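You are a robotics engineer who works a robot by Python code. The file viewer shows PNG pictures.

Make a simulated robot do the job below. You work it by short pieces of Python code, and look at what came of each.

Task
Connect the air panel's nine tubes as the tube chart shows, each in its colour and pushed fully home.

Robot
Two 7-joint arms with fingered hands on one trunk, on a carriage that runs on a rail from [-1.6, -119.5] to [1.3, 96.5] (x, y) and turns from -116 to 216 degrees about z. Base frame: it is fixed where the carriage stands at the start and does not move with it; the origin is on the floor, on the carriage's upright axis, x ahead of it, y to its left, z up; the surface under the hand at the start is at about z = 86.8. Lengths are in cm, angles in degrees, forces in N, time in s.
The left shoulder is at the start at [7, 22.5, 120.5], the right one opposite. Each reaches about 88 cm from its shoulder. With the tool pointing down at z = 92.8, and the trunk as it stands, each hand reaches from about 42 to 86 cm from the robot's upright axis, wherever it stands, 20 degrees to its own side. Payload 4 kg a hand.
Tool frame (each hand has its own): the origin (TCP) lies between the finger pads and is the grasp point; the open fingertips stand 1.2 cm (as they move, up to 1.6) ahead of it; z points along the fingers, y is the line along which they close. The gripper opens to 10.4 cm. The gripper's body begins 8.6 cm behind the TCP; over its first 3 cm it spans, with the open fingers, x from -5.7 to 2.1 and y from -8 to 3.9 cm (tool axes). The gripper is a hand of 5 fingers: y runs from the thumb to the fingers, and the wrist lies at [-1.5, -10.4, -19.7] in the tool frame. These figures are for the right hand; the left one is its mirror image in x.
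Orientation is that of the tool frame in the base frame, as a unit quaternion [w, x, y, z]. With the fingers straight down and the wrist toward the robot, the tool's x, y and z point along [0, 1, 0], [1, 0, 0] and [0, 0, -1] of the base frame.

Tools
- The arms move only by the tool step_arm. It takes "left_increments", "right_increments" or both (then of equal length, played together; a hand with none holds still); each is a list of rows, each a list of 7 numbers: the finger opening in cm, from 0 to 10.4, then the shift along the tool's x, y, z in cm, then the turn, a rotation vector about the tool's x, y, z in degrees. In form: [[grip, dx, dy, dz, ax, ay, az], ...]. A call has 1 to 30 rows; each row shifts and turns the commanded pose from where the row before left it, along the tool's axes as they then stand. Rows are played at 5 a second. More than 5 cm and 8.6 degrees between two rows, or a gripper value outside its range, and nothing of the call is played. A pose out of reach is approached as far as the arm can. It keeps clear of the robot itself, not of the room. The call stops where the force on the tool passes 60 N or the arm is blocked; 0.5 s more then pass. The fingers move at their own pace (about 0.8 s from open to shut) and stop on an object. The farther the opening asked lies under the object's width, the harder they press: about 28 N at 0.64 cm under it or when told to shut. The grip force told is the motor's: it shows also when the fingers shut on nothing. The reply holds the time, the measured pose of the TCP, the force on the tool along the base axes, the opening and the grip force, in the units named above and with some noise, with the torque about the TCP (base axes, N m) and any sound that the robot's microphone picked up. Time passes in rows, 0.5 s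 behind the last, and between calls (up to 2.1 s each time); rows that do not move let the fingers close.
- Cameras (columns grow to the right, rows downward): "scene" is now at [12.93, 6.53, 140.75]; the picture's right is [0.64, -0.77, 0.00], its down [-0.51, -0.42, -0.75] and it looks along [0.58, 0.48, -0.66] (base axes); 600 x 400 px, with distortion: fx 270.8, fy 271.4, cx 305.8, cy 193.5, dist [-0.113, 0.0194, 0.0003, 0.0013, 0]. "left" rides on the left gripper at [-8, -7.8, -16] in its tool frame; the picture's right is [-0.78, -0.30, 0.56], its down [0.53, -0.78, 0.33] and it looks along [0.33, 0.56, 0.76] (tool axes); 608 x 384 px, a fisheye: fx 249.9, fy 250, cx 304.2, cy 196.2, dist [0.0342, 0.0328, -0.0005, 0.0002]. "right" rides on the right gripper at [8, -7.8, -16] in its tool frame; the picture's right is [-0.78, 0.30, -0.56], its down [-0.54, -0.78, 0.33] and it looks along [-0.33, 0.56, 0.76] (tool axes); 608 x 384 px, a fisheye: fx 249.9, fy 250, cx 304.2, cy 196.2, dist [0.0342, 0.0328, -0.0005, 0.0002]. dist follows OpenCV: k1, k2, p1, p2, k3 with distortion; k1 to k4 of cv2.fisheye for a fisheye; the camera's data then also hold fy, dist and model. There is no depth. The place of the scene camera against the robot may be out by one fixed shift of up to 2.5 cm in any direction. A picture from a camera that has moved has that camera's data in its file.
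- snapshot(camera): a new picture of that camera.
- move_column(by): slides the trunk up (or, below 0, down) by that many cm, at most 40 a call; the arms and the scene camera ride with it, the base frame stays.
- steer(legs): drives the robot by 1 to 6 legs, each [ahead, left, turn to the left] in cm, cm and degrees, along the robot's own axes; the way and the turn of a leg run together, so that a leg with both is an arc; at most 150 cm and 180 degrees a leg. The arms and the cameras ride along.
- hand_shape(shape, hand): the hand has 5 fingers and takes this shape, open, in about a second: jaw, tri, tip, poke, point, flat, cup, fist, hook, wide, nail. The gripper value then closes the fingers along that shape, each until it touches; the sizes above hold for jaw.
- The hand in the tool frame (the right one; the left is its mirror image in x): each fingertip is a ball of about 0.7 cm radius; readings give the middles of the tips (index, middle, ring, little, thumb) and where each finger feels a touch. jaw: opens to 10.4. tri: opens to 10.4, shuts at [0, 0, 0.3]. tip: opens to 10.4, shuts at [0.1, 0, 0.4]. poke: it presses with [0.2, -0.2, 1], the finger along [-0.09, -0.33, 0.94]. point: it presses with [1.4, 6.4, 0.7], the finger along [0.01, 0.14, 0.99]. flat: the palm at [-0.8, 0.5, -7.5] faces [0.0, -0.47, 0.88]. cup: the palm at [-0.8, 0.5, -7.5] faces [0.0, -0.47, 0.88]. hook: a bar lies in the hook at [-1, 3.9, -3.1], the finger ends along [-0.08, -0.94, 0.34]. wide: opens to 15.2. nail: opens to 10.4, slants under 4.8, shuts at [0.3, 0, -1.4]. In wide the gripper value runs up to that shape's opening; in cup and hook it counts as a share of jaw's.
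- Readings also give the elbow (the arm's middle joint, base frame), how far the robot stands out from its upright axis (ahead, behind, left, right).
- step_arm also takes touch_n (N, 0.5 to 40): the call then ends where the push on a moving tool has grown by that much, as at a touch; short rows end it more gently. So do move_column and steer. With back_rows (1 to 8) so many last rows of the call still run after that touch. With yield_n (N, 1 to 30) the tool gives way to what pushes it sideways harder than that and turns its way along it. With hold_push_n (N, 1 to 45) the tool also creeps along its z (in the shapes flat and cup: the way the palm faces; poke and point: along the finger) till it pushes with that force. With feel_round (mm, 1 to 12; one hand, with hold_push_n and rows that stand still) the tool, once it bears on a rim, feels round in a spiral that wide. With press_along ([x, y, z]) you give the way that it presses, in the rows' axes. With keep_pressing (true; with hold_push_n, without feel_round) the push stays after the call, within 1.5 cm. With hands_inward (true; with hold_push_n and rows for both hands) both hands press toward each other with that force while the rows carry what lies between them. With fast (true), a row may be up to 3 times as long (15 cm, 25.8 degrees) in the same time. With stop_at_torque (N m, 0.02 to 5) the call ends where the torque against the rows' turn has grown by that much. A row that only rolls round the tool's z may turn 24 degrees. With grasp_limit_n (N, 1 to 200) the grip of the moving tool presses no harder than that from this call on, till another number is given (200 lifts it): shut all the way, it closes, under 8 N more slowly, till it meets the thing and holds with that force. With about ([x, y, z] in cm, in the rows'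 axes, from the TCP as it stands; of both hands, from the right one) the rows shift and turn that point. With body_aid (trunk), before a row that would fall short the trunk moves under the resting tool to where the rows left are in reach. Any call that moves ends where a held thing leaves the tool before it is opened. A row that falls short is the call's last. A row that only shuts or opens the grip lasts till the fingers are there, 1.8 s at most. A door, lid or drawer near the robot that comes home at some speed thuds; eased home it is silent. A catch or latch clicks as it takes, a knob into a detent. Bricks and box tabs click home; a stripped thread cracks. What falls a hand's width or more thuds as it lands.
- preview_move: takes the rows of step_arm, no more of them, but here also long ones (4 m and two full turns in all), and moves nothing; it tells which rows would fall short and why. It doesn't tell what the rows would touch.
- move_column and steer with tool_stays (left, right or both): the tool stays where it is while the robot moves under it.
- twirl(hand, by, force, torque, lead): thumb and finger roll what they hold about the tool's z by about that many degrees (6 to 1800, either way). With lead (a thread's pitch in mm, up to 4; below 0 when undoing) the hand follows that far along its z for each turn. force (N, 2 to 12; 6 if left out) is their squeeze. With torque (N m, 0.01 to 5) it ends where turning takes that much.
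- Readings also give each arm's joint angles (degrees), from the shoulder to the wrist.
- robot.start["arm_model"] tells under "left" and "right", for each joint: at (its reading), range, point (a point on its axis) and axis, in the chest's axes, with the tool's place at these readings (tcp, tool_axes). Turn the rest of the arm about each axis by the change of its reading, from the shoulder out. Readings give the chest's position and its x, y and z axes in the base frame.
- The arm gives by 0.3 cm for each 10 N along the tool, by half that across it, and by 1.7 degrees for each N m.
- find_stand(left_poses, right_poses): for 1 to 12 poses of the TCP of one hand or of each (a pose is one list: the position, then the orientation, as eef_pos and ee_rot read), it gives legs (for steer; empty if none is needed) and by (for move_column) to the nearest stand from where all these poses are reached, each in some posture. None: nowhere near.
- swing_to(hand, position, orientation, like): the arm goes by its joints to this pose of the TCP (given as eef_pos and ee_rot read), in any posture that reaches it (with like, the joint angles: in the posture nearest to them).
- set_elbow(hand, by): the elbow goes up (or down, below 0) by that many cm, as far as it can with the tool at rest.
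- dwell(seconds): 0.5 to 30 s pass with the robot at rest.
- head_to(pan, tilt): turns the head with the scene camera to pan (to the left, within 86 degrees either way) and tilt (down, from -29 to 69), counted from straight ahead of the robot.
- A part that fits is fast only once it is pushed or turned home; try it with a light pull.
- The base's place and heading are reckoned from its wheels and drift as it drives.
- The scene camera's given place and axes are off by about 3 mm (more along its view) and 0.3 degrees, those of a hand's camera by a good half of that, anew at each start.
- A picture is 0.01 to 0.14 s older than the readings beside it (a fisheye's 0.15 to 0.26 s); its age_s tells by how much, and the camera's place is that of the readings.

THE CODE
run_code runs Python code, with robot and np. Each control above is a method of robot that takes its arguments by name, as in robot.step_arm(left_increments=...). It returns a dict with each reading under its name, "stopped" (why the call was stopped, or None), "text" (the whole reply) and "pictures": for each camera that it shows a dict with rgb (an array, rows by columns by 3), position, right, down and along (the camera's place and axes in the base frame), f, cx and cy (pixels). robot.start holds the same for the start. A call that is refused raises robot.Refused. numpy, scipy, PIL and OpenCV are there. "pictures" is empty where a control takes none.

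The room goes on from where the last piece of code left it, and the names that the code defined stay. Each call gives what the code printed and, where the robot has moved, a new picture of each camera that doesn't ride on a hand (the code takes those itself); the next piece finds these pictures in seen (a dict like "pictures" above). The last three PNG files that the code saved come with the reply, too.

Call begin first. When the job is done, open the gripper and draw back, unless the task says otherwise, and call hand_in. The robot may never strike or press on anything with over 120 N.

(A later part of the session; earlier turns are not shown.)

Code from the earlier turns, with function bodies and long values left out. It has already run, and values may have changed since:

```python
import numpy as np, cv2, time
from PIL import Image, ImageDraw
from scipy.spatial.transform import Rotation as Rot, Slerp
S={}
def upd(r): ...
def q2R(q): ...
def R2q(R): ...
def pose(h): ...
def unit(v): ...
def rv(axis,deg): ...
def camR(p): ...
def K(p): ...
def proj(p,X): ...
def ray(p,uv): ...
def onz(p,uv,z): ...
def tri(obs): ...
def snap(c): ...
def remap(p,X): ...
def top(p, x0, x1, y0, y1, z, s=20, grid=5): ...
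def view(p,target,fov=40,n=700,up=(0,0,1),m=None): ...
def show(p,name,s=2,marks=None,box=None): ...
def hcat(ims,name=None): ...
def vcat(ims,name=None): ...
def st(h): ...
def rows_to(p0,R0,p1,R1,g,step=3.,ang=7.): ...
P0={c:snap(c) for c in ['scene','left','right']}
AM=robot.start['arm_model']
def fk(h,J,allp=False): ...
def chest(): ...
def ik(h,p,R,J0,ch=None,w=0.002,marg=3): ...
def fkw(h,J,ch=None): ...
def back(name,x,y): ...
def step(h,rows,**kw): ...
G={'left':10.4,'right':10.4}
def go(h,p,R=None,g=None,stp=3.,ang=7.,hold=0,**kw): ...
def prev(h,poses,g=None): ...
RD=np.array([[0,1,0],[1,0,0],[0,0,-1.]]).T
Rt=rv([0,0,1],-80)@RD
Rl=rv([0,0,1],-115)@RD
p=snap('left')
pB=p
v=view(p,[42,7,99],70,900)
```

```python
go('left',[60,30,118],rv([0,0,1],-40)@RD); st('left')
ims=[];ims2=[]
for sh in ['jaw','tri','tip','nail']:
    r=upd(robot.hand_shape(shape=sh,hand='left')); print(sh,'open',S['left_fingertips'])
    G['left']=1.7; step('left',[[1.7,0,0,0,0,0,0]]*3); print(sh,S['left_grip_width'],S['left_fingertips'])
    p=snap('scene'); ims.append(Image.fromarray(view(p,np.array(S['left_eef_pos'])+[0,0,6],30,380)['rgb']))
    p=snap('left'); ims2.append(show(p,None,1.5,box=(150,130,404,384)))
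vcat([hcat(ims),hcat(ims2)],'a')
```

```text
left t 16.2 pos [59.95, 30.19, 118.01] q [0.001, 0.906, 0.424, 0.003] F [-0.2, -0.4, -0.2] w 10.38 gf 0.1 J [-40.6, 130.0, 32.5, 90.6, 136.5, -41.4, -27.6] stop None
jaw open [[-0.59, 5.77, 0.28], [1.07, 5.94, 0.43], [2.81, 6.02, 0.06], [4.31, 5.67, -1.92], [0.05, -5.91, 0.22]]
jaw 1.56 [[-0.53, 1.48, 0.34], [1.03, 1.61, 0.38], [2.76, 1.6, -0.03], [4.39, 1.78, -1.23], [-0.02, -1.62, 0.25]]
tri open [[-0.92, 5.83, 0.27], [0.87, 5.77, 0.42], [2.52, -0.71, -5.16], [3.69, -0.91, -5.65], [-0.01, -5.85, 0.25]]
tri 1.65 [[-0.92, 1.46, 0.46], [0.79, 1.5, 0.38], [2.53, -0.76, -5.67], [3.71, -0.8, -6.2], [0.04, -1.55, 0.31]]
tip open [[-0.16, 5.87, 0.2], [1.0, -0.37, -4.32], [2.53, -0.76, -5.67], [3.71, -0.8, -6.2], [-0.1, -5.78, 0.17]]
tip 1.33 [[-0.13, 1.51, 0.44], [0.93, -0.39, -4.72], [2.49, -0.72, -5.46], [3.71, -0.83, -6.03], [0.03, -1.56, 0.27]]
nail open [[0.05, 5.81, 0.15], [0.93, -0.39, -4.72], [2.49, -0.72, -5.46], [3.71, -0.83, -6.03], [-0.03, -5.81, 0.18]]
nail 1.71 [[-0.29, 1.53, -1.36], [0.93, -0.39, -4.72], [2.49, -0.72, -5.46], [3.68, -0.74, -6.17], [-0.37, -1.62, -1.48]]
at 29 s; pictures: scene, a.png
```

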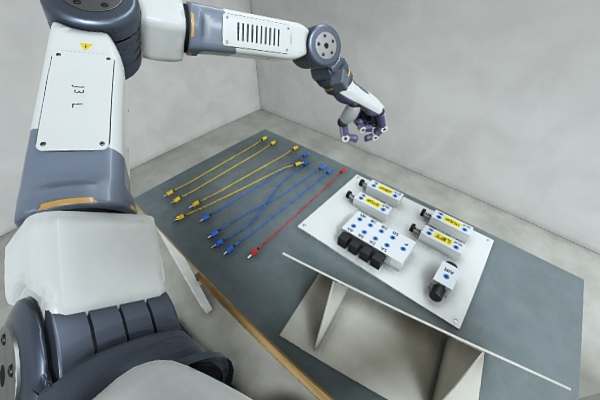

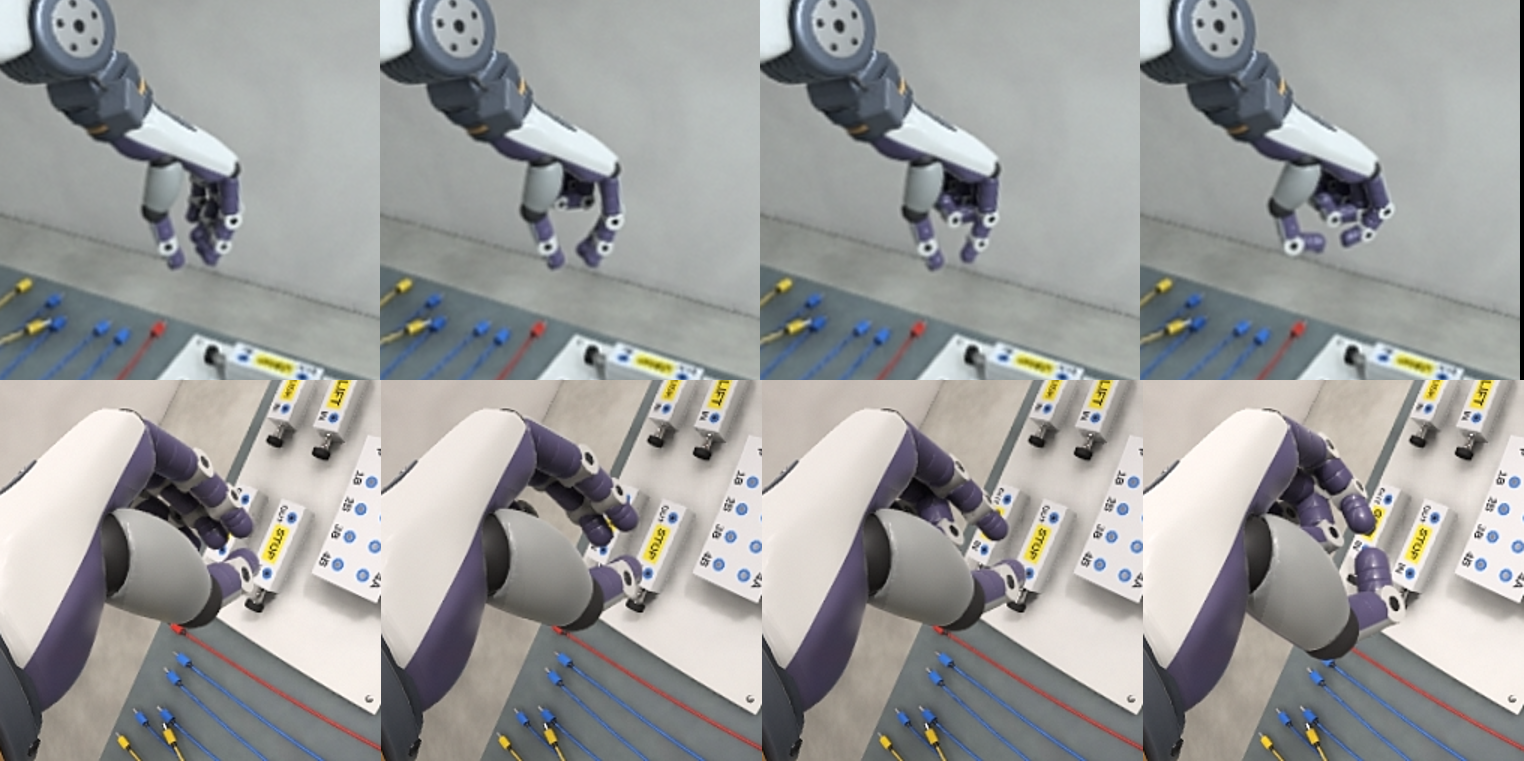

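```python
lib4=r'''
def _rod(ax,a):
    x,y,z=ax; Kx=np.array([[0,-z,y],[z,0,-x],[-y,x,0]])
    return np.eye(3)+np.sin(a)[:,None,None]*Kx+(1-np.cos(a))[:,None,None]*(Kx@Kx)
def fkN(h,J):
    m=AM[h]; N=len(J); R=np.tile(np.eye(3),(N,1,1)); t=np.zeros((N,3)); pts=[]; axs=[]
    for i in range(7):
        pt=np.array(m['point'][i]); ax=unit(m['axis'][i])
        pts.append(R@pt+t); axs.append(R@ax)
        Ri=_rod(ax,np.radians(J[:,i]-m['at'][i]))
        t=t+np.einsum('nij,nj->ni',R,pt-Ri@pt); R=R@Ri
    return R@np.array(m['tcp'])+t, R@np.array(m['tool_axes']).T, np.stack(pts,1), np.stack(axs,1)
def ikN(h,p,R,J0,ch=None,it=40,marg=2,center=0.0):
    c,C=ch or chest(); pl=(np.array(p,float)-c)@C; Rl=C.T@R
    rg=np.array(AM[h]['range']); J=np.array(J0,float).reshape(-1,7).copy()
    for k in range(it):
        a,b,pts,axs=fkN(h,J)
        e=np.c_[pl-a,20*Rot.from_matrix(Rl@b.transpose(0,2,1)).as_rotvec()]
        Jc=np.concatenate([np.cross(axs,a[:,None]-pts),20*axs],2).transpose(0,2,1)
        lo=(J<=rg[:,0]+marg+1e-6); hi=(J>=rg[:,1]-marg-1e-6)
        for _ in range(2):
            Pi=Jc.transpose(0,2,1)@np.linalg.inv(Jc@Jc.transpose(0,2,1)+1.0*np.eye(6))
            d=np.einsum('nij,nj->ni',Pi,e)
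            if center and k<it-6:
                u=(J-rg.mean(1))/(np.ptp(rg,axis=1)/2); gq=-center*u**5
                d=d+gq-np.einsum('nij,nj->ni',Pi@Jc,gq)
            blk=(lo&(d<0))|(hi&(d>0))
            if not blk.any(): break
            Jc=Jc*(~blk)[:,None,:]
        mx=np.abs(d).max(1,keepdims=True); d=d*np.minimum(1,0.5/(mx+1e-9))
        J=np.clip(J+np.degrees(d),rg[:,0]+marg,rg[:,1]-marg)
    a,b,pts,axs=fkN(h,J)
    e=np.c_[pl-a,20*Rot.from_matrix(Rl@b.transpose(0,2,1)).as_rotvec()]
    return J,np.linalg.norm(e,axis=1),pts@C.T+c
def margin(h,J):
    rg=np.array(AM[h]['range']); return np.minimum(J-rg[:,0],rg[:,1]-J).min(-1)
def sols(h,p,R,ch=None,N=60,center=0.15):
    rg=np.array(AM[h]['range']); rs=np.random.RandomState(0)
    J,e,pts=ikN(h,p,R,rg[:,0]+np.ptp(rg,axis=1)*rs.uniform(.1,.9,(N,7)),ch,it=60,center=center)
    ok=np.where(e<0.15)[0]; ok=ok[np.argsort(-margin(h,J[ok]))]; out=[]
    for i in ok:
        if all(np.abs(J[i]-o[0]).max()>35 for o in out): out.append((J[i],margin(h,J[i]),pts[i]))
    return out
def psols(h,p,R,ch=None):
    o=sols(h,p,R,ch)
    for J,m,pts in o[:6]: print('  ',np.round(J),'marg',round(m),'elbow',np.round(pts[3]),'wrist',np.round(pts[5]))
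    return o
def swing(h,p,R,like=None):
    kw={} if like is None else dict(like=[float(x) for x in like])
    r=upd(robot.swing_to(hand=h,position=[float(x) for x in p],orientation=R2q(R),**kw))
    if r['stopped']: print('STOP',r['stopped'])
    return r
def shape(h,s):
    r=upd(robot.hand_shape(shape=s,hand=h)); G[h]=10.4; return r
def grip(h,g,n=2,**kw):
    G[h]=g; return step(h,[[g,0,0,0,0,0,0]]*n,**kw)
'''
open('lib4.py','w').write(lib4); exec(lib4)
shape('left','tri')
t=time.time(); o=psols('left',[45,65,100],RD); print(time.time()-t)
o=psols('left',[55,55,115],RD)
```

```text
[ 81.  96. -97.  82. 108. -39. -24.] marg 50 elbow [  5.  57. 128.] wrist [ 35.  67. 120.]
   [-17.  67.  30.  82.  80. -63. -22.] marg 49 elbow [  5.  54. 116.] wrist [ 35.  67. 120.]
   [ 41.  97. -63.  82. 116. -34. -27.] marg 48 elbow [  6.  56. 131.] wrist [ 35.  67. 120.]
   [ 96.  22. 111.  82. 117.  79.  69.] marg 36 elbow [ 38.  37. 131.] wrist [ 35.  66. 120.]
   [-18. 112. -30.  82.  -9.  21. 117.] marg 35 elbow [ 12.  54. 139.] wrist [ 35.  66. 120.]
   [  88.   19.  103.   82.  -53.  -86. -106.] marg 29 elbow [ 38.  35. 127.] wrist [ 35.  67. 120.]
0.16491055488586426
   [ 93.  83. -82.  86.  88. -63.   3.] marg 52 elbow [ 13.  56. 129.] wrist [ 45.  57. 135.]
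   [ 49.  78. -29.  86.  79. -73.   2.] marg 42 elbow [ 14.  56. 124.] wrist [ 45.  57. 135.]
   [-24. 105.  20.  86. 103. -49.   1.] marg 42 elbow [ 13.  55. 136.] wrist [ 45.  57. 135.]
   [121.   5. 114.  86.  95.  66.  87.] marg 28 elbow [ 36.  27. 145.] wrist [ 45.  56. 135.]
   [115.   3. 108.  86. -79. -72. -92.] marg 26 elbow [ 38.  26. 142.] wrist [ 45.  57. 135.]
   [ 38.  57.   6.  86.  56. -94.  -7.] marg 21 elbow [ 20.  51. 115.] wrist [ 45.  57. 135.]
at 30 s; pictures: scene
```

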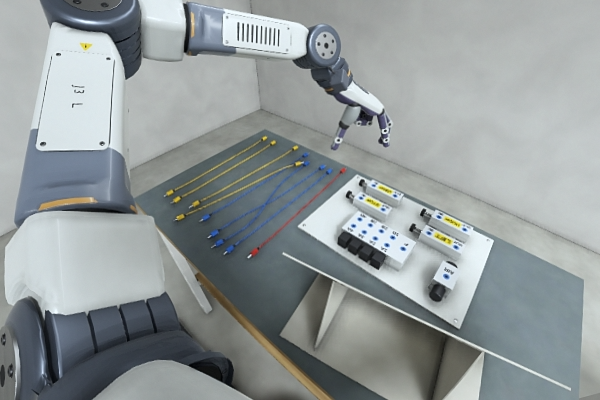

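```python
go('left',[50,58,112],RD); st('left')
grip('left',1.0)
V=[]
for pos in ([42,62,99],[42,62,93],[38,53,93],[44,72,93]):
    go('left',pos,RD,hold=1); st('left'); V.append(snap('left'))
show(V[1],'a'); show(V[2],'b'); show(V[3],'c')
```

```text
left t 34.6 pos [49.94, 58.12, 112.23] q [0.001, 0.707, 0.708, -0.002] F [-0.5, 0.2, -0.6] w 9.74 gf 0.0 J [0.9, 109.6, -16.9, 90.3, 115.7, -38.2, -8.5] stop None
left t 38.4 pos [42.13, 62.15, 98.81] q [-0.003, 0.707, 0.707, 0.0] F [-0.3, -0.6, -0.9] w 0.83 gf 0.1 J [19.6, 104.9, -54.3, 91.6, 125.8, -21.7, -28.9] stop None
left t 39.5 pos [41.79, 61.81, 93.17] q [0.001, 0.707, 0.708, -0.001] F [0.2, 0.8, -1.0] w 0.83 gf 0.0 J [19.8, 98.5, -58.8, 88.2, 126.2, -17.0, -32.8] stop None
left t 40.9 pos [38.08, 53.08, 92.83] q [0.001, 0.707, 0.708, 0.001] F [0.3, -0.1, 0.1] w 0.83 gf 0.1 J [-18.4, 115.6, -41.4, 109.8, 121.0, 10.9, -12.2] stop None
left t 43.1 pos [44.18, 71.78, 93.13] q [0.001, 0.707, 0.708, 0.001] F [0.5, -0.2, 0.2] w 0.83 gf 0.1 J [36.6, 86.8, -65.2, 58.8, 136.0, -36.1, -53.4] stop None
at 43 s; pictures: scene, a.png, b.png, c.png
```

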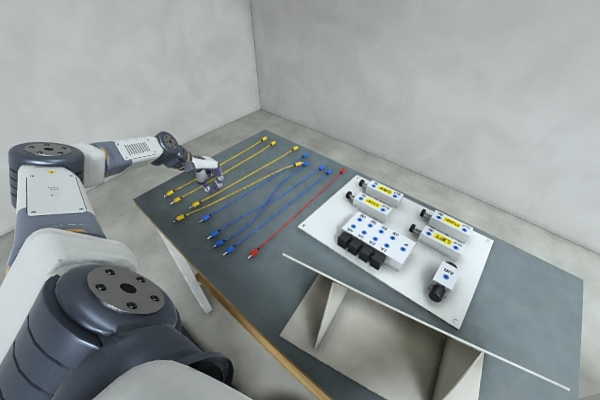

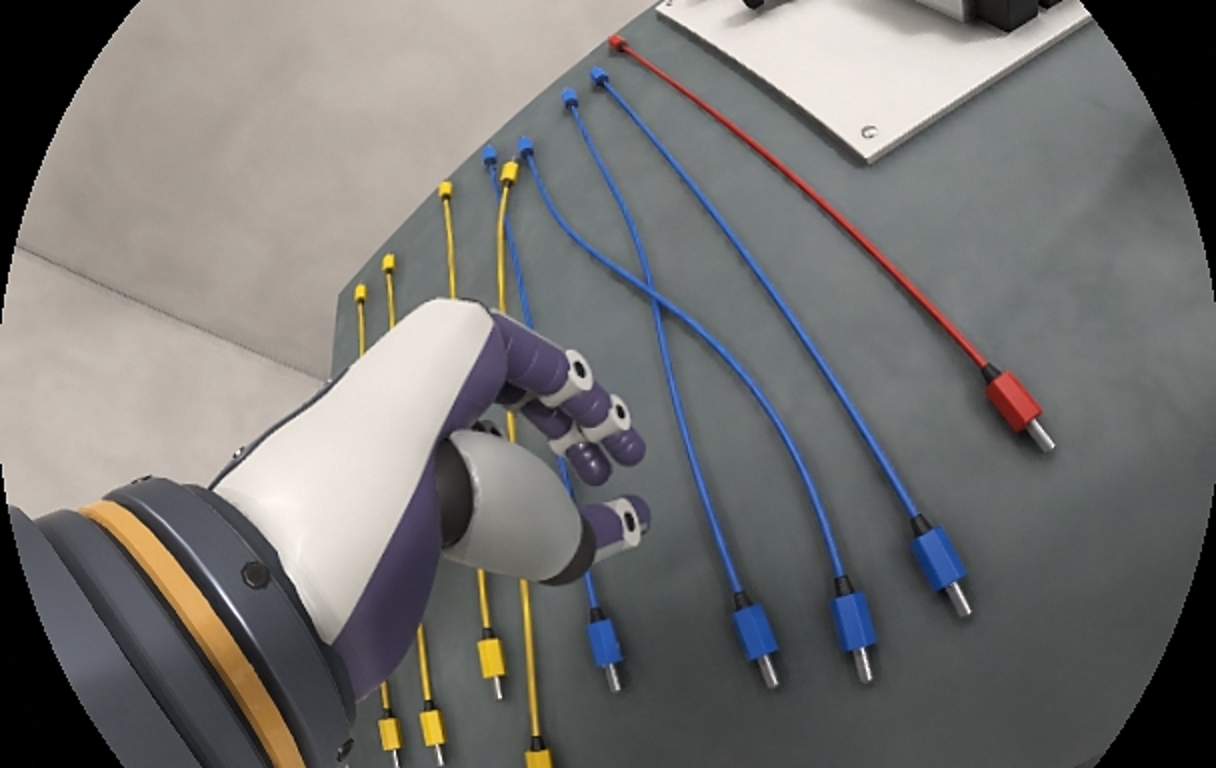

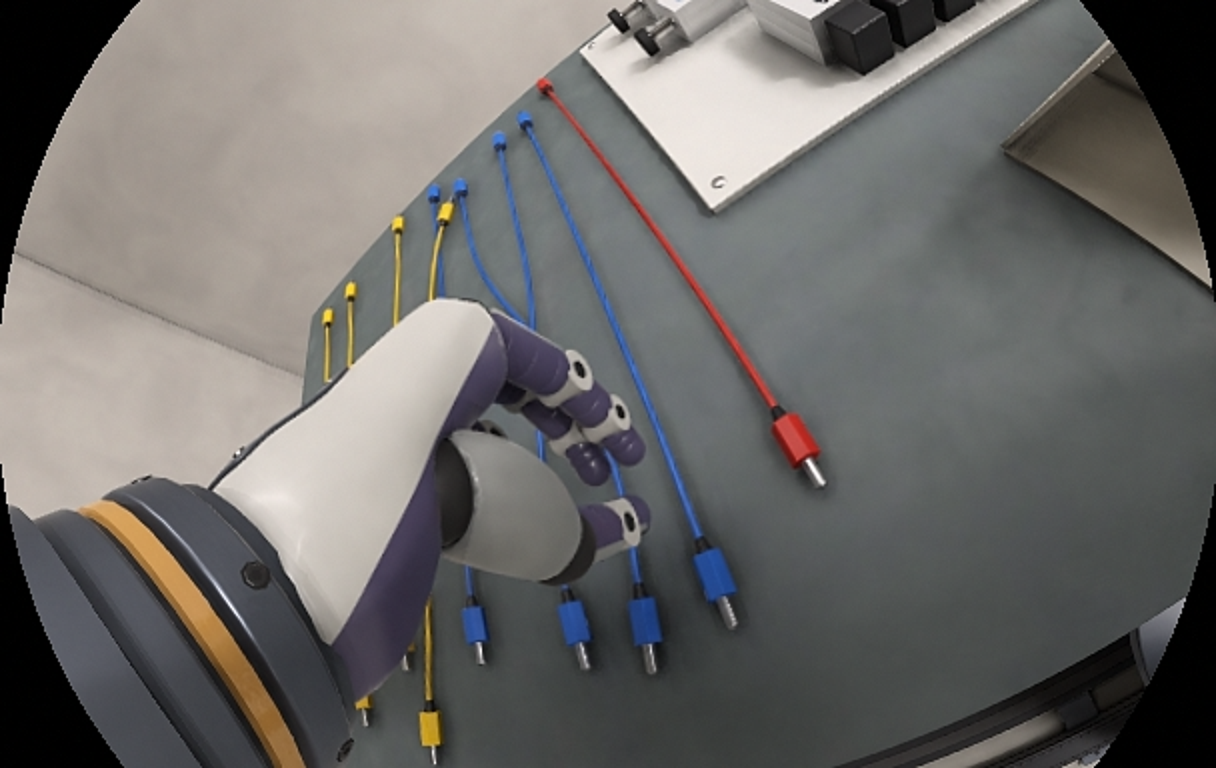

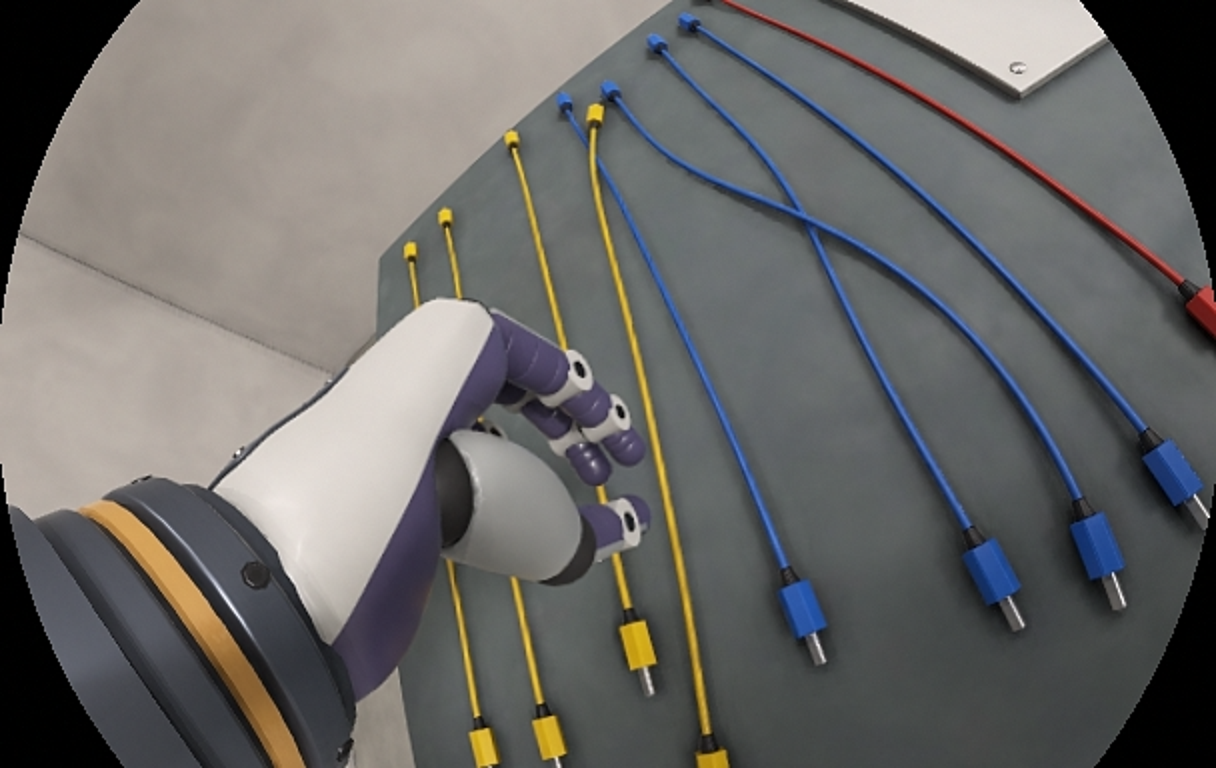

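```python
ims=[top(V[i],30,42,50,64,87.5,s=40,grid=1) for i in (1,2)]
hcat(ims,'a')
ims=[Image.fromarray(view(V[i],[34.5,53,87.5],18,400)['rgb']) for i in (1,2,3)]+[Image.fromarray(view(V[3],[38.5,77,87.5],18,400)['rgb'])]
hcat(ims,'b')
for a,b,c in [((963,611),(731,625),(None)),((865,679),(652,670),(1119,606)),((771,684),(585,666),(1017,627))]:
    o=[(V[1],np.array(a)/2-.25),(V[2],np.array(b)/2-.25)]+([(V[3],np.array(c)/2-.25)] if c else [])
    print(tri(o))
```

```text
(array([32.17, 53.  , 87.44]), [1.25, 1.07])
(array([31.56, 57.61, 87.17]), [0.72, 0.59, 1.13])
(array([32.87, 61.34, 87.15]), [0.53, 0.28, 0.75])
at 43 s; pictures: a.png, b.png
```

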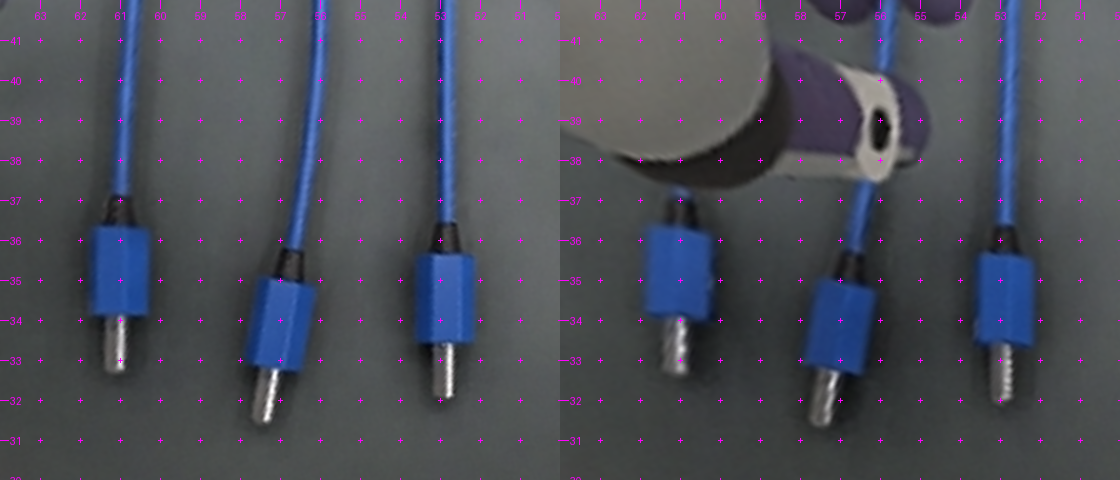

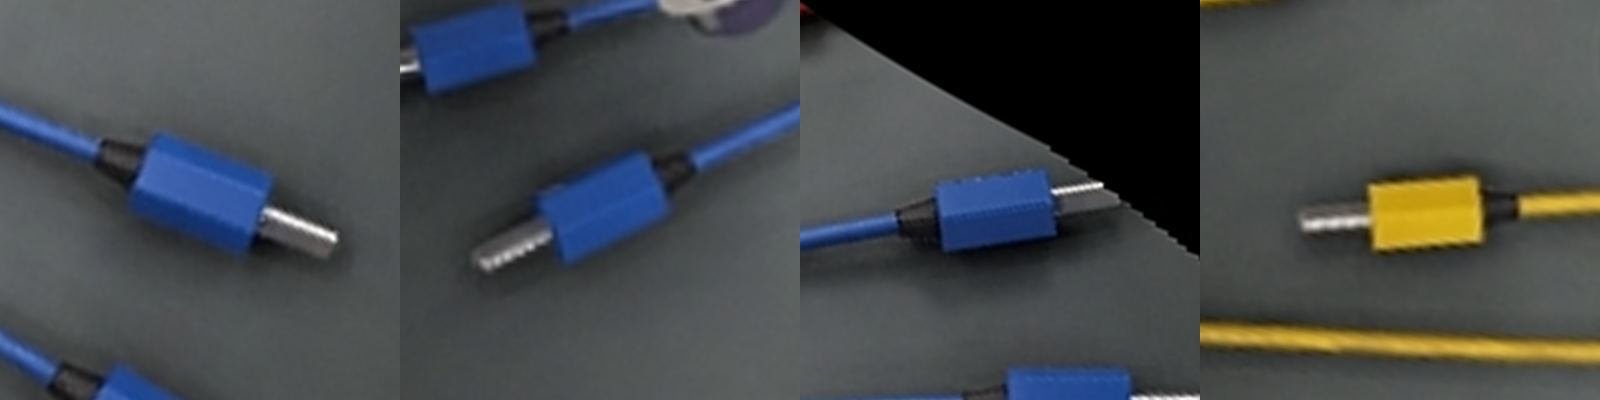

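```python
go('left',[48,62,112],RD)
shape('left','tip'); grip('left',1.3,3); print(S['left_fingertips'])
r=upd(robot.head_to(pan=20,tilt=15)); p=r['pictures'].get('scene') or snap('scene'); print(p['position'])
tgt=np.array([48,20,132.])
d=unit(tgt-p['position'])
# tool y toward / away from the camera, tool x toward / away
def Rfrom(**k):
    a={n:unit(v) for n,v in k.items()}
    if 'x' not in a: a['z']=unit(a['z']-a['y']*(a['z']@a['y'])); a['x']=np.cross(a['y'],a['z'])
    elif 'y' not in a: a['z']=unit(a['z']-a['x']*(a['z']@a['x'])); a['y']=np.cross(a['z'],a['x'])
    return np.array([a['x'],a['y'],a['z']]).T
for nm,R in [('y away',Rfrom(y=d,z=[0,-1,0])),('y toward',Rfrom(y=-d,z=[0,-1,0])),('x away',Rfrom(x=d,z=[0,-1,0])),('x toward',Rfrom(x=-d,z=[0,-1,0]))]:
    print(nm); psols('left',tgt,R)
```

```text
[[-0.13, 1.29, 0.35], [0.89, -0.37, -4.8], [2.49, -0.72, -5.46], [3.56, -0.82, -6.25], [-0.02, -1.52, 0.29]]
[ 16.05   4.03 154.07]
y away
   [ 42.  62.  -5. 131.  82. -76. 126.] marg 13 elbow [ 19.  53. 118.] wrist [ 33.  34. 141.]
   [102.  84. -77. 131.  92. -49. 127.] marg 13 elbow [ 12.  56. 130.] wrist [ 33.  34. 141.]
   [-29.  97.  52. 131.  94. -43. 127.] marg 13 elbow [ 11.  56. 133.] wrist [ 33.  34. 141.]
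   [  5. 111.  10. 131. 104. -27. 122.] marg 13 elbow [  8.  54. 141.] wrist [ 33.  34. 141.]
   [   7.  132.   -3.  131.  -20.    9. -106.] marg 13 elbow [  6.  48. 151.] wrist [ 33.  34. 141.]
   [  6. 114.   8. 131. -73.  24. -60.] marg 13 elbow [  7.  54. 143.] wrist [ 33.  34. 141.]
y toward
   [ 73.  67. -61.  94.  -0.  77.  45.] marg 38 elbow [ 21.  53. 125.] wrist [ 51.  42. 132.]
   [ 50.  55. -25.  94. -19.  79.  62.] marg 36 elbow [ 23.  50. 117.] wrist [ 51.  42. 132.]
   [-42. 123.  28.  94.  34.  86.  14.] marg 24 elbow [ 21.  51. 142.] wrist [ 51.  42. 132.]
   [ 44.  28.   7.  94. 133. -96. -93.] marg 19 elbow [ 29.  39. 108.] wrist [ 51.  42. 132.]
   [ -44.  121.   32.   94. -148.  -85. -164.] marg 8 elbow [ 21.  51. 141.] wrist [ 51.  42. 132.]
   [ 115.   67. -118.   94. -161.  -79. -152.] marg 3 elbow [ 21.  53. 134.] wrist [ 51.  42. 132.]
x away
   [ 23.  16.  24. 125.  92. -65.   4.] marg 19 elbow [ 21.  33. 100.] wrist [ 37.  39. 127.]
   [ 88.  88. -91. 125.  55.  26.  69.] marg 19 elbow [ 10.  56. 128.] wrist [ 37.  39. 127.]
   [ 39.  87. -41. 125.  51.  24.  72.] marg 19 elbow [ 10.  56. 127.] wrist [ 37.  39. 127.]
   [ 10.  77.  -6. 125.  21.  17.  98.] marg 19 elbow [ 10.  56. 121.] wrist [ 37.  39. 127.]
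   [-22.  98.  14. 125.  66.  33.  60.] marg 19 elbow [ 11.  56. 133.] wrist [ 37.  39. 127.]
   [ -16.  107.    3.  125. -105.  -42. -125.] marg 19 elbow [ 12.  55. 138.] wrist [ 37.  39. 127.]
x toward
   [ 128.   66. -109.   99.  -30.   81.  -18.] marg 34 elbow [ 20.  53. 138.] wrist [ 47.  38. 146.]
   [ 90.  65. -60.  99. -44.  91.  -5.] marg 24 elbow [ 23.  52. 130.] wrist [ 47.  38. 146.]
   [-26. 124.  34.  99. -13.  75. -34.] marg 23 elbow [ 17.  50. 146.] wrist [ 47.  38. 146.]
   [ 149.  -12.  139.   99.   58.  107. -101.] marg 8 elbow [ 25.  16. 157.] wrist [ 47.  38. 146.]
   [ 148.  -14.  136.   99. -120. -109.   78.] marg 6 elbow [ 26.  15. 156.] wrist [ 47.  38. 146.]
   [-36. 118.  49.  99. 159. -77. 154.] marg 5 elbow [ 18.  52. 142.] wrist [ 47.  38. 146.]
at 50 s; pictures: scene
```

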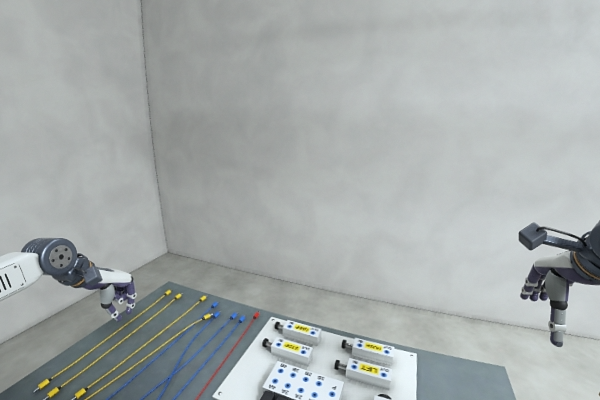

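```python
tgt=np.array([46,14,138.]); d=unit(tgt-p['position'])
go('left',[55,40,128],RD)
HV={}
for nm,R,lk in [('x toward',Rfrom(x=-d,z=[0,-1,0]),[-26,124,34,99,-13,75,-34]),('y toward',Rfrom(y=-d,z=[0,-1,0]),[-20,110,10,94,24,86,24]),('x away',Rfrom(x=d,z=[0,-1,0]),[-22,110,14,125,66,33,60]),('y away',Rfrom(y=d,z=[0,-1,0]),[-10,111,25,131,104,-27,122])]:
    try:
        swing('left',tgt,R,lk); st('left'); upd(robot.dwell(seconds=0.5))
        q=snap('scene'); q['tcp'],q['R']=pose('left'); HV[nm]=q
    except robot.Refused as e: print(nm,e)
def toolview(q,ax,s=28,lo=-14,hi=3,w=10,off=0,tcp=None,R=None):
    tcp=q['tcp'] if tcp is None else tcp; R=q['R'] if R is None else R
    zs=lo+np.arange(int((hi-lo)*s))/s; us=-w+np.arange(int(2*w*s))/s
    L=np.zeros((len(zs),len(us),3)); L[...,2]=zs[:,None]; L[...,ax]=us[None]; L[...,1-ax]=off
    im=Image.fromarray(remap(q,L@R.T+tcp)); dd=ImageDraw.Draw(im)
    for z in range(lo,hi,2):
        dd.text((2,(z-lo)*s-5),str(z),fill=(255,0,0))
        for u in range(-w,w,2):
            a,b=(u+w)*s,(z-lo)*s; dd.line([a-2,b,a+2,b],fill=(255,0,0)); dd.line([a,b-2,a,b+2],fill=(255,0,0))
    for u in range(-w,w,2): dd.text(((u+w)*s,2),'xy'[ax]+str(u),fill=(255,0,0))
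    return im
hcat([toolview(HV[k],0) for k in HV if k[0]=='y'],'a'); hcat([toolview(HV[k],1) for k in HV if k[0]=='x'],'b')
```

```text
left t 57.0 pos [46.08, 14.04, 138.08] q [-0.074, -0.269, 0.702, -0.655] F [0.2, 0.2, -0.4] w 1.08 gf 0.2 J [-23.3, 127.8, 40.0, 101.6, -7.5, 71.4, -34.1] stop None
left t 59.4 pos [46.06, 14.07, 138.06] q [0.513, 0.688, -0.307, 0.412] F [0.2, -0.1, 0.4] w 1.08 gf 0.0 J [-38.5, 128.5, 32.6, 97.6, 39.5, 84.3, 10.5] stop None
x away it found no way there; nothing moved
left t 62.9 pos [45.94, 13.93, 138.0] q [0.411, 0.308, 0.688, -0.513] F [-1.3, 0.3, -0.6] w 1.08 gf 0.1 J [-2.5, 114.1, 26.8, 133.2, 101.6, -23.7, 131.4] stop None
at 63 s; pictures: scene, a.png, b.png
```

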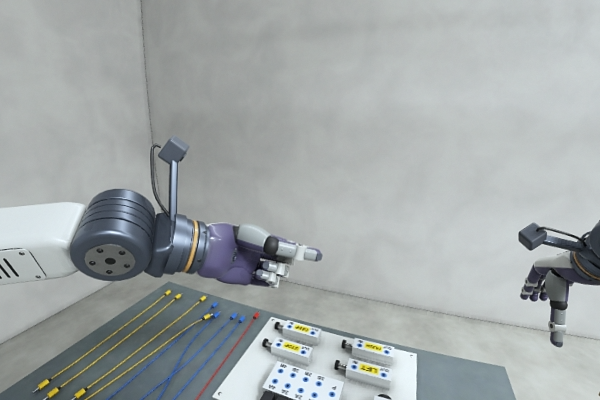

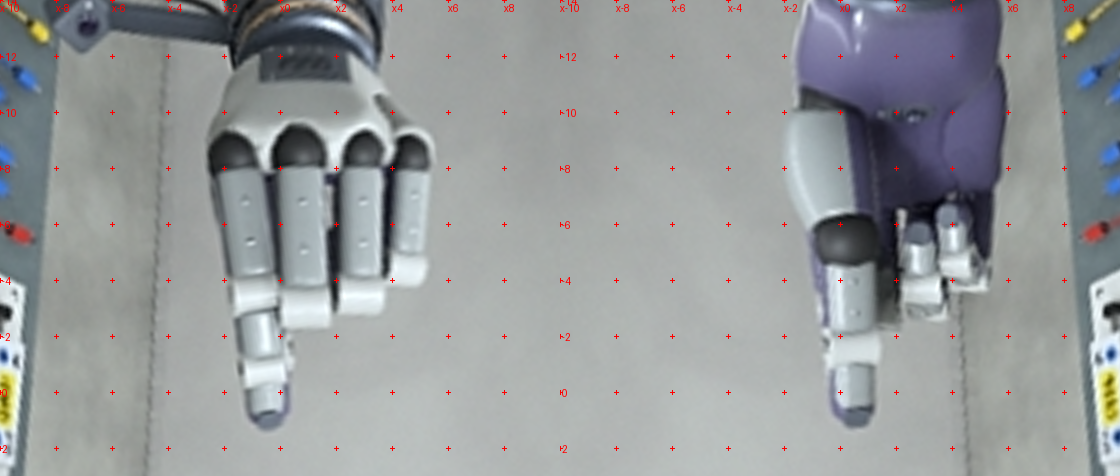

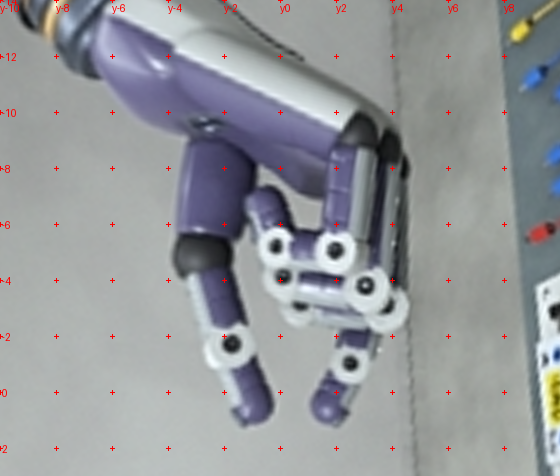

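```python
swing('left',[55,50,120],RD,[-24,105,20,86,103,-49,1]); st('left')
upd(robot.head_to(pan=0,tilt=55)); s1=snap('scene'); show(s1,'a')
print(S['chest position'])
```

```text
left t 66.3 pos [55.06, 50.09, 119.95] q [0.0, 0.706, 0.708, 0.001] F [0.4, 0.8, 0.9] w 1.08 gf 0.2 J [-16.0, 112.3, 14.5, 92.0, 105.5, -49.9, 9.7] stop None
[0.03, -0.01, 128.48]
at 68 s; pictures: scene, a.png
```

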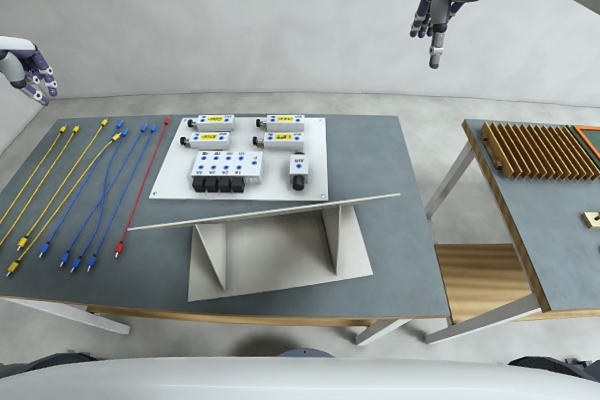

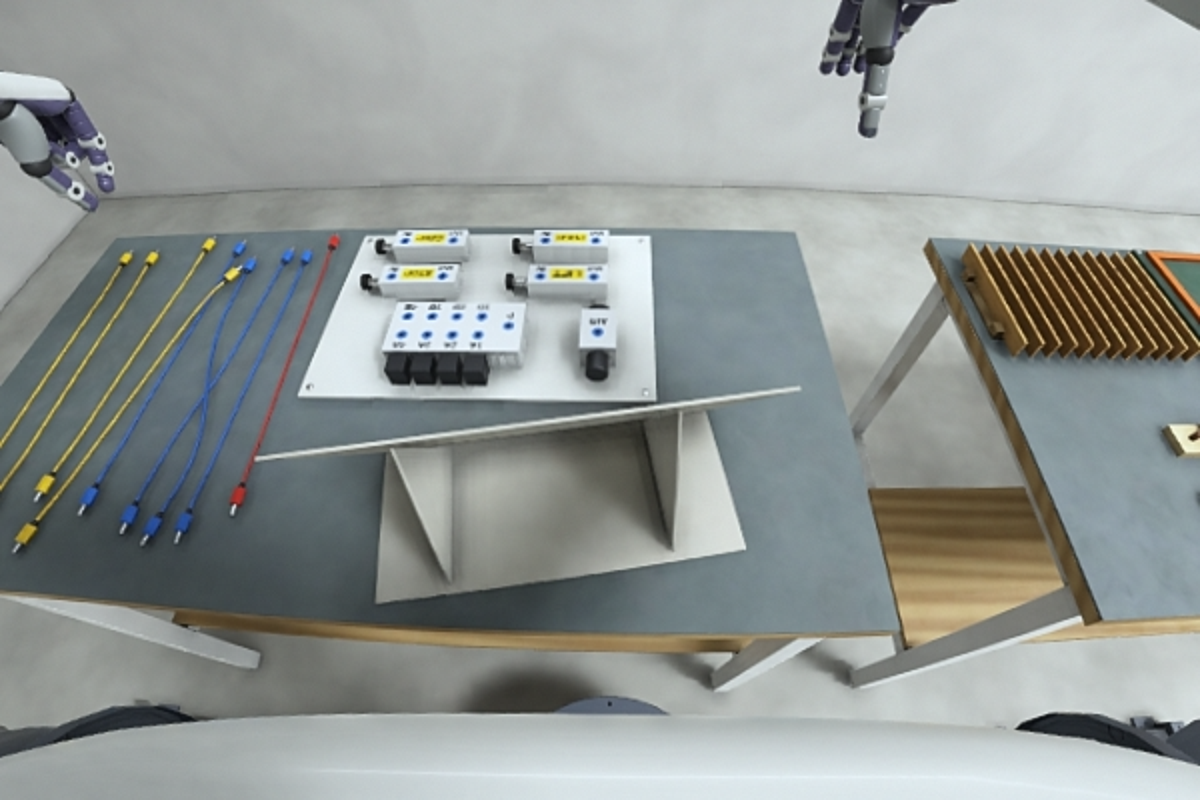

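```python
print(tri([(s1,(127.5,229.3)),(P0['scene'],(279.3,220.2)),(pB,(572,32))]))
print(tri([(s1,(127.5,229.3)),(P0['scene'],(279.3,220.2))]))
for z in (110,112,114): print(onz(s1,(400,194),z))
print(onz(s1,[(397.5,116),(448.5,317),(57,118),(187.5,301),(372.5,274)],86.8))
lib5=r'''
# hand spheres, left hand (x mirrored for right)
def _caps():
    C=[((-1.2,3.0,-8),(-0.5,3.3,-3.4),.95),((-0.5,3.3,-3.4),(-0.3,2.2,-1.0),.8),((-0.3,2.2,-1.0),(-0.13,1.35,.35),.72),
    ((1,3.1,-8.1),(1.2,3.5,-3),.9),((1.2,3.5,-3),(1.1,.3,-3.1),.8),((1.1,.3,-3.1),(.9,-.4,-4.8),.7),
    ((3,2.7,-8),(3,2.6,-3.5),.9),((3,2.6,-3.5),(2.7,-.3,-3.8),.8),((4.6,2.1,-8.1),(4.5,1.4,-4.5),.85),((4.5,1.4,-4.5),(4,-.5,-4.6),.75),((4,-.5,-4.6),(3.6,-.8,-6.2),.7),
    ((-.7,-2.5,-9.5),(-.2,-3.0,-6),1.4),((-.2,-3.1,-5.1),(0,-2.2,-1.7),.95),((0,-2.2,-1.7),(0,-1.4,.3),.72),
    ((-.7,2.3,-8.8),(-.2,-5,-12.5),1.7),((4.2,1.8,-8.8),(3.8,-5,-12.5),1.7),((1.7,2.3,-8.8),(1.6,-5,-12.5),1.7),
    ((1.5,-6,-13.8),(1.5,-8,-16.5),3.4),((1.5,-10.4,-19.7),(1.5,-10.4,-19.8),5.0),((-1.5,-8,-16.5),(-8,-8.2,-17),1.0),((-8.3,-8.3,-16.8),(-8.3,-8.3,-16.9),2.2)]
    P=[];Rr=[];I=[]
    for k,(a,b,r) in enumerate(C):
        a=np.array(a,float);b=np.array(b,float);n=max(2,int(np.linalg.norm(a-b)/(0.8*r))+1)
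        for t in np.linspace(0,1,n): P.append(a+(b-a)*t);Rr.append(r);I.append(k)
    return np.array(P),np.array(Rr),np.array(I)
HP,HR,HI=_caps()
def handpts(h,p,R):
    P=HP*([1,1,1] if h=='left' else [-1,1,1]); return P@R.T+p
def sdbox(X,c,hs,R=None):
    L=X-c
    if R is not None: L=L@R
    q=np.abs(L)-hs; return np.linalg.norm(np.maximum(q,0),axis=-1)+np.minimum(q.max(-1),0)
def bx(x0,x1,y0,y1,z0,z1): return (np.array([x0+x1,y0+y1,z0+z1])/2,np.array([x1-x0,y1-y0,z1-z0])/2,None)
_b0=np.array([45.4,28.9,86.8]);_b1=np.array([52.1,-12.5,86.8]);_t0=np.array([31.3,26.7,111.8])
_e1=unit(_b1-_b0);_e2=unit((_t0-_b0)-_e1*((_t0-_b0)@_e1));_n=np.cross(_e1,_e2)
OB={'table':bx(24.5,89.5,-33,97,60,86.8),'table2':bx(24,90,-200,-48,60,95),
 'chart':((_b1+_t0)/2,np.array([21.2,14.6,.4]),np.array([_e1,_e2,_n]).T),'chartback':bx(27,38,-14,26,86,103),
 'plate':bx(53,87.3,-6.3,43.5,86,87.4),'manif':bx(58.5,67.6,12,31,87,90.8),'sol':bx(55.3,58.6,16,30.5,87,90.4),'air':bx(55.5,67,-1.3,4.3,87,91.4),
 'stop':bx(72.2,76.2,23.3,39.5,87,90.5),'grip':bx(80.5,84.5,23.3,39.5,87,90.5),'lift':bx(71.6,75.6,.5,16,87,90.5),'push':bx(80,84,.5,16,87,90.5)}
OFF=np.zeros(3)
def clear(X,r,names=None):
    best=(99,None)
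    for k,(c,hs,R) in OB.items():
        if names and k not in names: continue
        d=(sdbox(X-OFF,c,hs,R)-r).min()
        if d<best[0]: best=(float(d),k)
    return best
def armpts(pts):
    t=np.linspace(0,1,8)[:,None]
    return np.r_[pts[1]+(pts[3]-pts[1])*t,pts[3]+(pts[5]-pts[3])*t],np.r_[np.full(8,6.5),np.linspace(6,5,8)]
def armclear(h,J,ch=None):
    p,R,pts=fkw(h,J,ch); return clear(*armpts(pts))
def Jnow(h): return np.array(S[h+'_joint angles'],float)
def check(h,poses,J=None,ch=None,verbose=True,start=None):
    # follows the poses with the model, gives least margins
    p0,R0=start or pose(h); J=Jnow(h) if J is None else J; out=[]
    for p,R in poses:
        p=np.array(p,float); w=Rot.from_matrix(R0.T@R).as_rotvec()
        n=max(1,int(max(np.linalg.norm(p-p0)/4,np.degrees(np.linalg.norm(w))/10))); ca=(99,None);chd=(99,None);em=0;mm=99
        for t in np.arange(1,n+1)/n:
            pp=p0+(p-p0)*t; RR=R0@Rot.from_rotvec(w*t).as_matrix()
            Js,e,pts=ikN(h,pp,RR,J,ch,it=8,marg=1); J=Js[0]; em=max(em,e[0]); mm=min(mm,margin(h,J))
            ca=min(ca,clear(*armpts(pts[0]))); chd=min(chd,clear(handpts(h,pp,RR),HR))
        out.append((em,mm,ca,chd,J))
        if verbose: print('  ',np.round(p,1),'err %.1f marg %.0f arm %.1f %s hand %.1f %s'%(em,mm,*ca,*chd),np.round(J))
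        p0,R0=p,R
    return out
'''
open('lib5.py','w').write(lib5); exec(lib5)
print(armclear('right',Jnow('right')),armclear('left',Jnow('left')))
show(s1,'a',marks=[_b0,_b1,_t0,_t0+_b1-_b0])
```

```text
(array([ 31.27,  26.61, 111.92]), [1.36, 0.94, 1.05])
(array([ 31.15,  26.53, 112.11]), [1.1, 1.09])
[ 39.24 -15.63 110.  ]
[ 37.84 -14.77 112.  ]
[ 36.43 -13.91 114.  ]
[[ 88.44 -31.61  86.8 ]
 [ 23.63 -30.29  86.8 ]
 [ 91.16  96.59  86.8 ]
 [ 27.05  25.82  86.8 ]
 [ 33.47 -15.01  86.8 ]]
(26.97314445940207, 'chartback') (22.88637142575806, 'chart')
at 68 s; pictures: a.png
```

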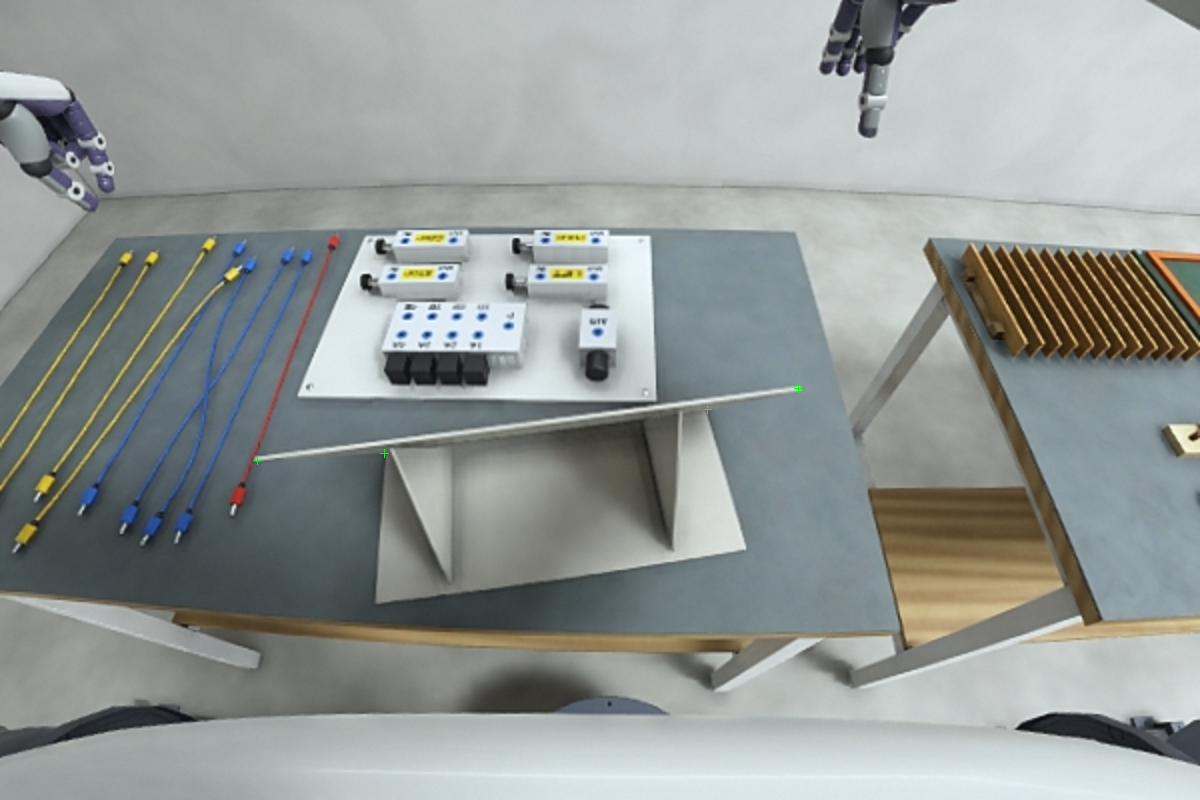

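```python
shape('right','tip'); grip('right',1.3,3); print(S['right_fingertips'])
Z=[0,0,1];X_=[1,0,0];Y_=[0,1,0]
posesL=[([66,40,108],RD),([70,33,101],RD),([74,40,102],rv(Y_,-25)@RD),([70,22,108],rv(Y_,-20)@RD),([66,28,104],rv(Z,-50)@RD),([62,30,104],rv(Z,-50)@rv(Y_,-25)@RD),([70,36,104],rv(X_,-30)@rv(Y_,-15)@RD),([60,50,118],RD)]
check('left',posesL)
posesR=[([70,-2,112],RD),([70,0,104],rv(Y_,-15)@RD),([76,10,108],rv(Y_,-25)@RD),([68,5,106],rv(Z,50)@RD),([70,0,106],rv(X_,30)@rv(Y_,-15)@RD),([62,-22,124],RD)]
print(); _=check('right',posesR)
```

```text
[[0.06, 1.27, 0.33], [-0.9, -0.4, -4.62], [-2.52, -0.68, -5.51], [-3.68, -0.79, -6.13], [-0.07, -1.54, 0.3]]
   [ 66.  40. 108.] err 0.0 marg 13 arm 21.0 chart hand 17.1 stop [-52. 134.  24.  83. 106. -26.  26.]
   [ 70.  33. 101.] err 0.1 marg 1 arm 18.3 chart hand 9.4 manif [-65. 146.  27.  77.  98. -20.  43.]
   [ 74.  40. 102.] err 0.4 marg 1 arm 18.3 chart hand 9.8 stop [-65. 146.  12.  78. -28. -20. 171.]
   [ 70.  22. 108.] err 0.0 marg 1 arm 17.3 chart hand 11.4 stop [-61. 146.  37.  97.  33. -36. 107.]
   [ 66.  28. 104.] err 0.1 marg 1 arm 18.2 chart hand 12.1 manif [-65. 142.  33.  73. -17.  35. 118.]
   [ 62.  30. 104.] err 0.0 marg 1 arm 19.2 chart hand 11.6 manif [-65. 124.  31.  86.  24.  30.  68.]
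   [ 70.  36. 104.] err 0.0 marg 1 arm 19.0 chart hand 11.6 manif [-65. 133.  22.  77.  63.  14.  90.]
   [ 60.  50. 118.] err 0.0 marg 1 arm 20.6 chart hand 15.8 stop [-29. 146. -13.  82.  -1.  27. 145.]

   [ 70.  -2. 112.] err 0.0 marg 37 arm 16.9 chart hand 19.7 air [  98.   14.  -97.   71. -114.   69. -117.]
   [ 70.   0. 104.] err 0.0 marg 23 arm 9.9 chart hand 11.4 air [  91.   14. -106.   81. -141.   62.  -92.]
   [ 76.  10. 108.] err 0.0 marg 18 arm 9.6 chart hand 13.0 air [  90.   -5. -105.   56. -146.   58.  -93.]
   [ 68.   5. 106.] err 3.6 marg 1 arm 10.9 chart hand 13.6 air [  88.   15.  -90.   66.  -99.   50. -171.]
   [ 70.   0. 106.] err 0.0 marg 7 arm 7.8 chart hand 13.3 air [  74.   27.  -83.   88. -149.   48.  -87.]
   [ 62. -22. 124.] err 0.0 marg 23 arm 10.7 chart hand 14.7 chart [ 104.   47.  -84.   96. -106.   81. -131.]
at 71 s; pictures: scene
```

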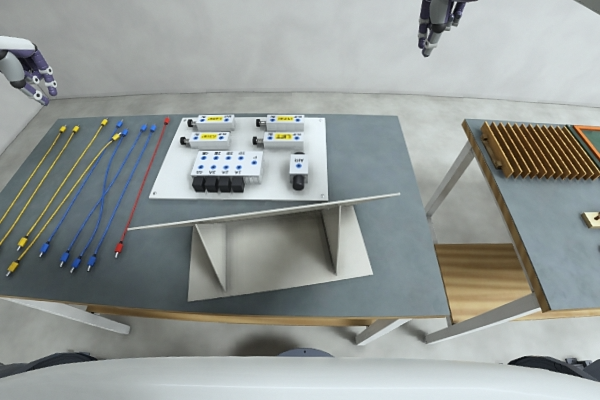

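```python
swing('left',[60,46,118],RD,[100,60,-85,86,80,-70,25]); st('left')
o=check('left',posesL)
```

```text
left t 75.3 pos [60.05, 45.95, 117.97] q [0.002, 0.705, 0.709, -0.002] F [0.1, 0.0, 0.0] w 1.08 gf 0.1 J [91.0, 72.2, -76.4, 88.4, 79.5, -68.9, 17.2] stop None
   [ 66.  40. 108.] err 0.0 marg 50 arm 17.8 chart hand 17.1 stop [ 83.  61. -82.  83.  71. -57.  26.]
   [ 70.  33. 101.] err 0.0 marg 60 arm 13.8 chart hand 9.4 manif [ 78.  49. -85.  75.  63. -52.  34.]
   [ 74.  40. 102.] err 0.0 marg 63 arm 14.9 chart hand 9.8 stop [ 68.  57. -80.  76.  37. -25.  50.]
   [ 70.  22. 108.] err 0.0 marg 48 arm 11.0 chart hand 11.4 stop [ 73.  47. -76.  96.  31. -57.  62.]
   [ 66.  28. 104.] err 0.0 marg 50 arm 12.7 chart hand 12.1 manif [ 79.  50. -82.  72. 103. -56. -34.]
   [ 62.  30. 104.] err 0.0 marg 35 arm 16.1 chart hand 11.6 manif [ 59.  65. -67.  85. 129. -37. -61.]
   [ 70.  36. 104.] err 0.0 marg 37 arm 17.5 chart hand 11.6 manif [ 79.  62. -94.  76. 105. -19.  16.]
   [ 60.  50. 118.] err 0.0 marg 49 arm 19.0 chart hand 15.8 stop [107.  73. -97.  82.  88. -63.  10.]
at 75 s; pictures: scene
```

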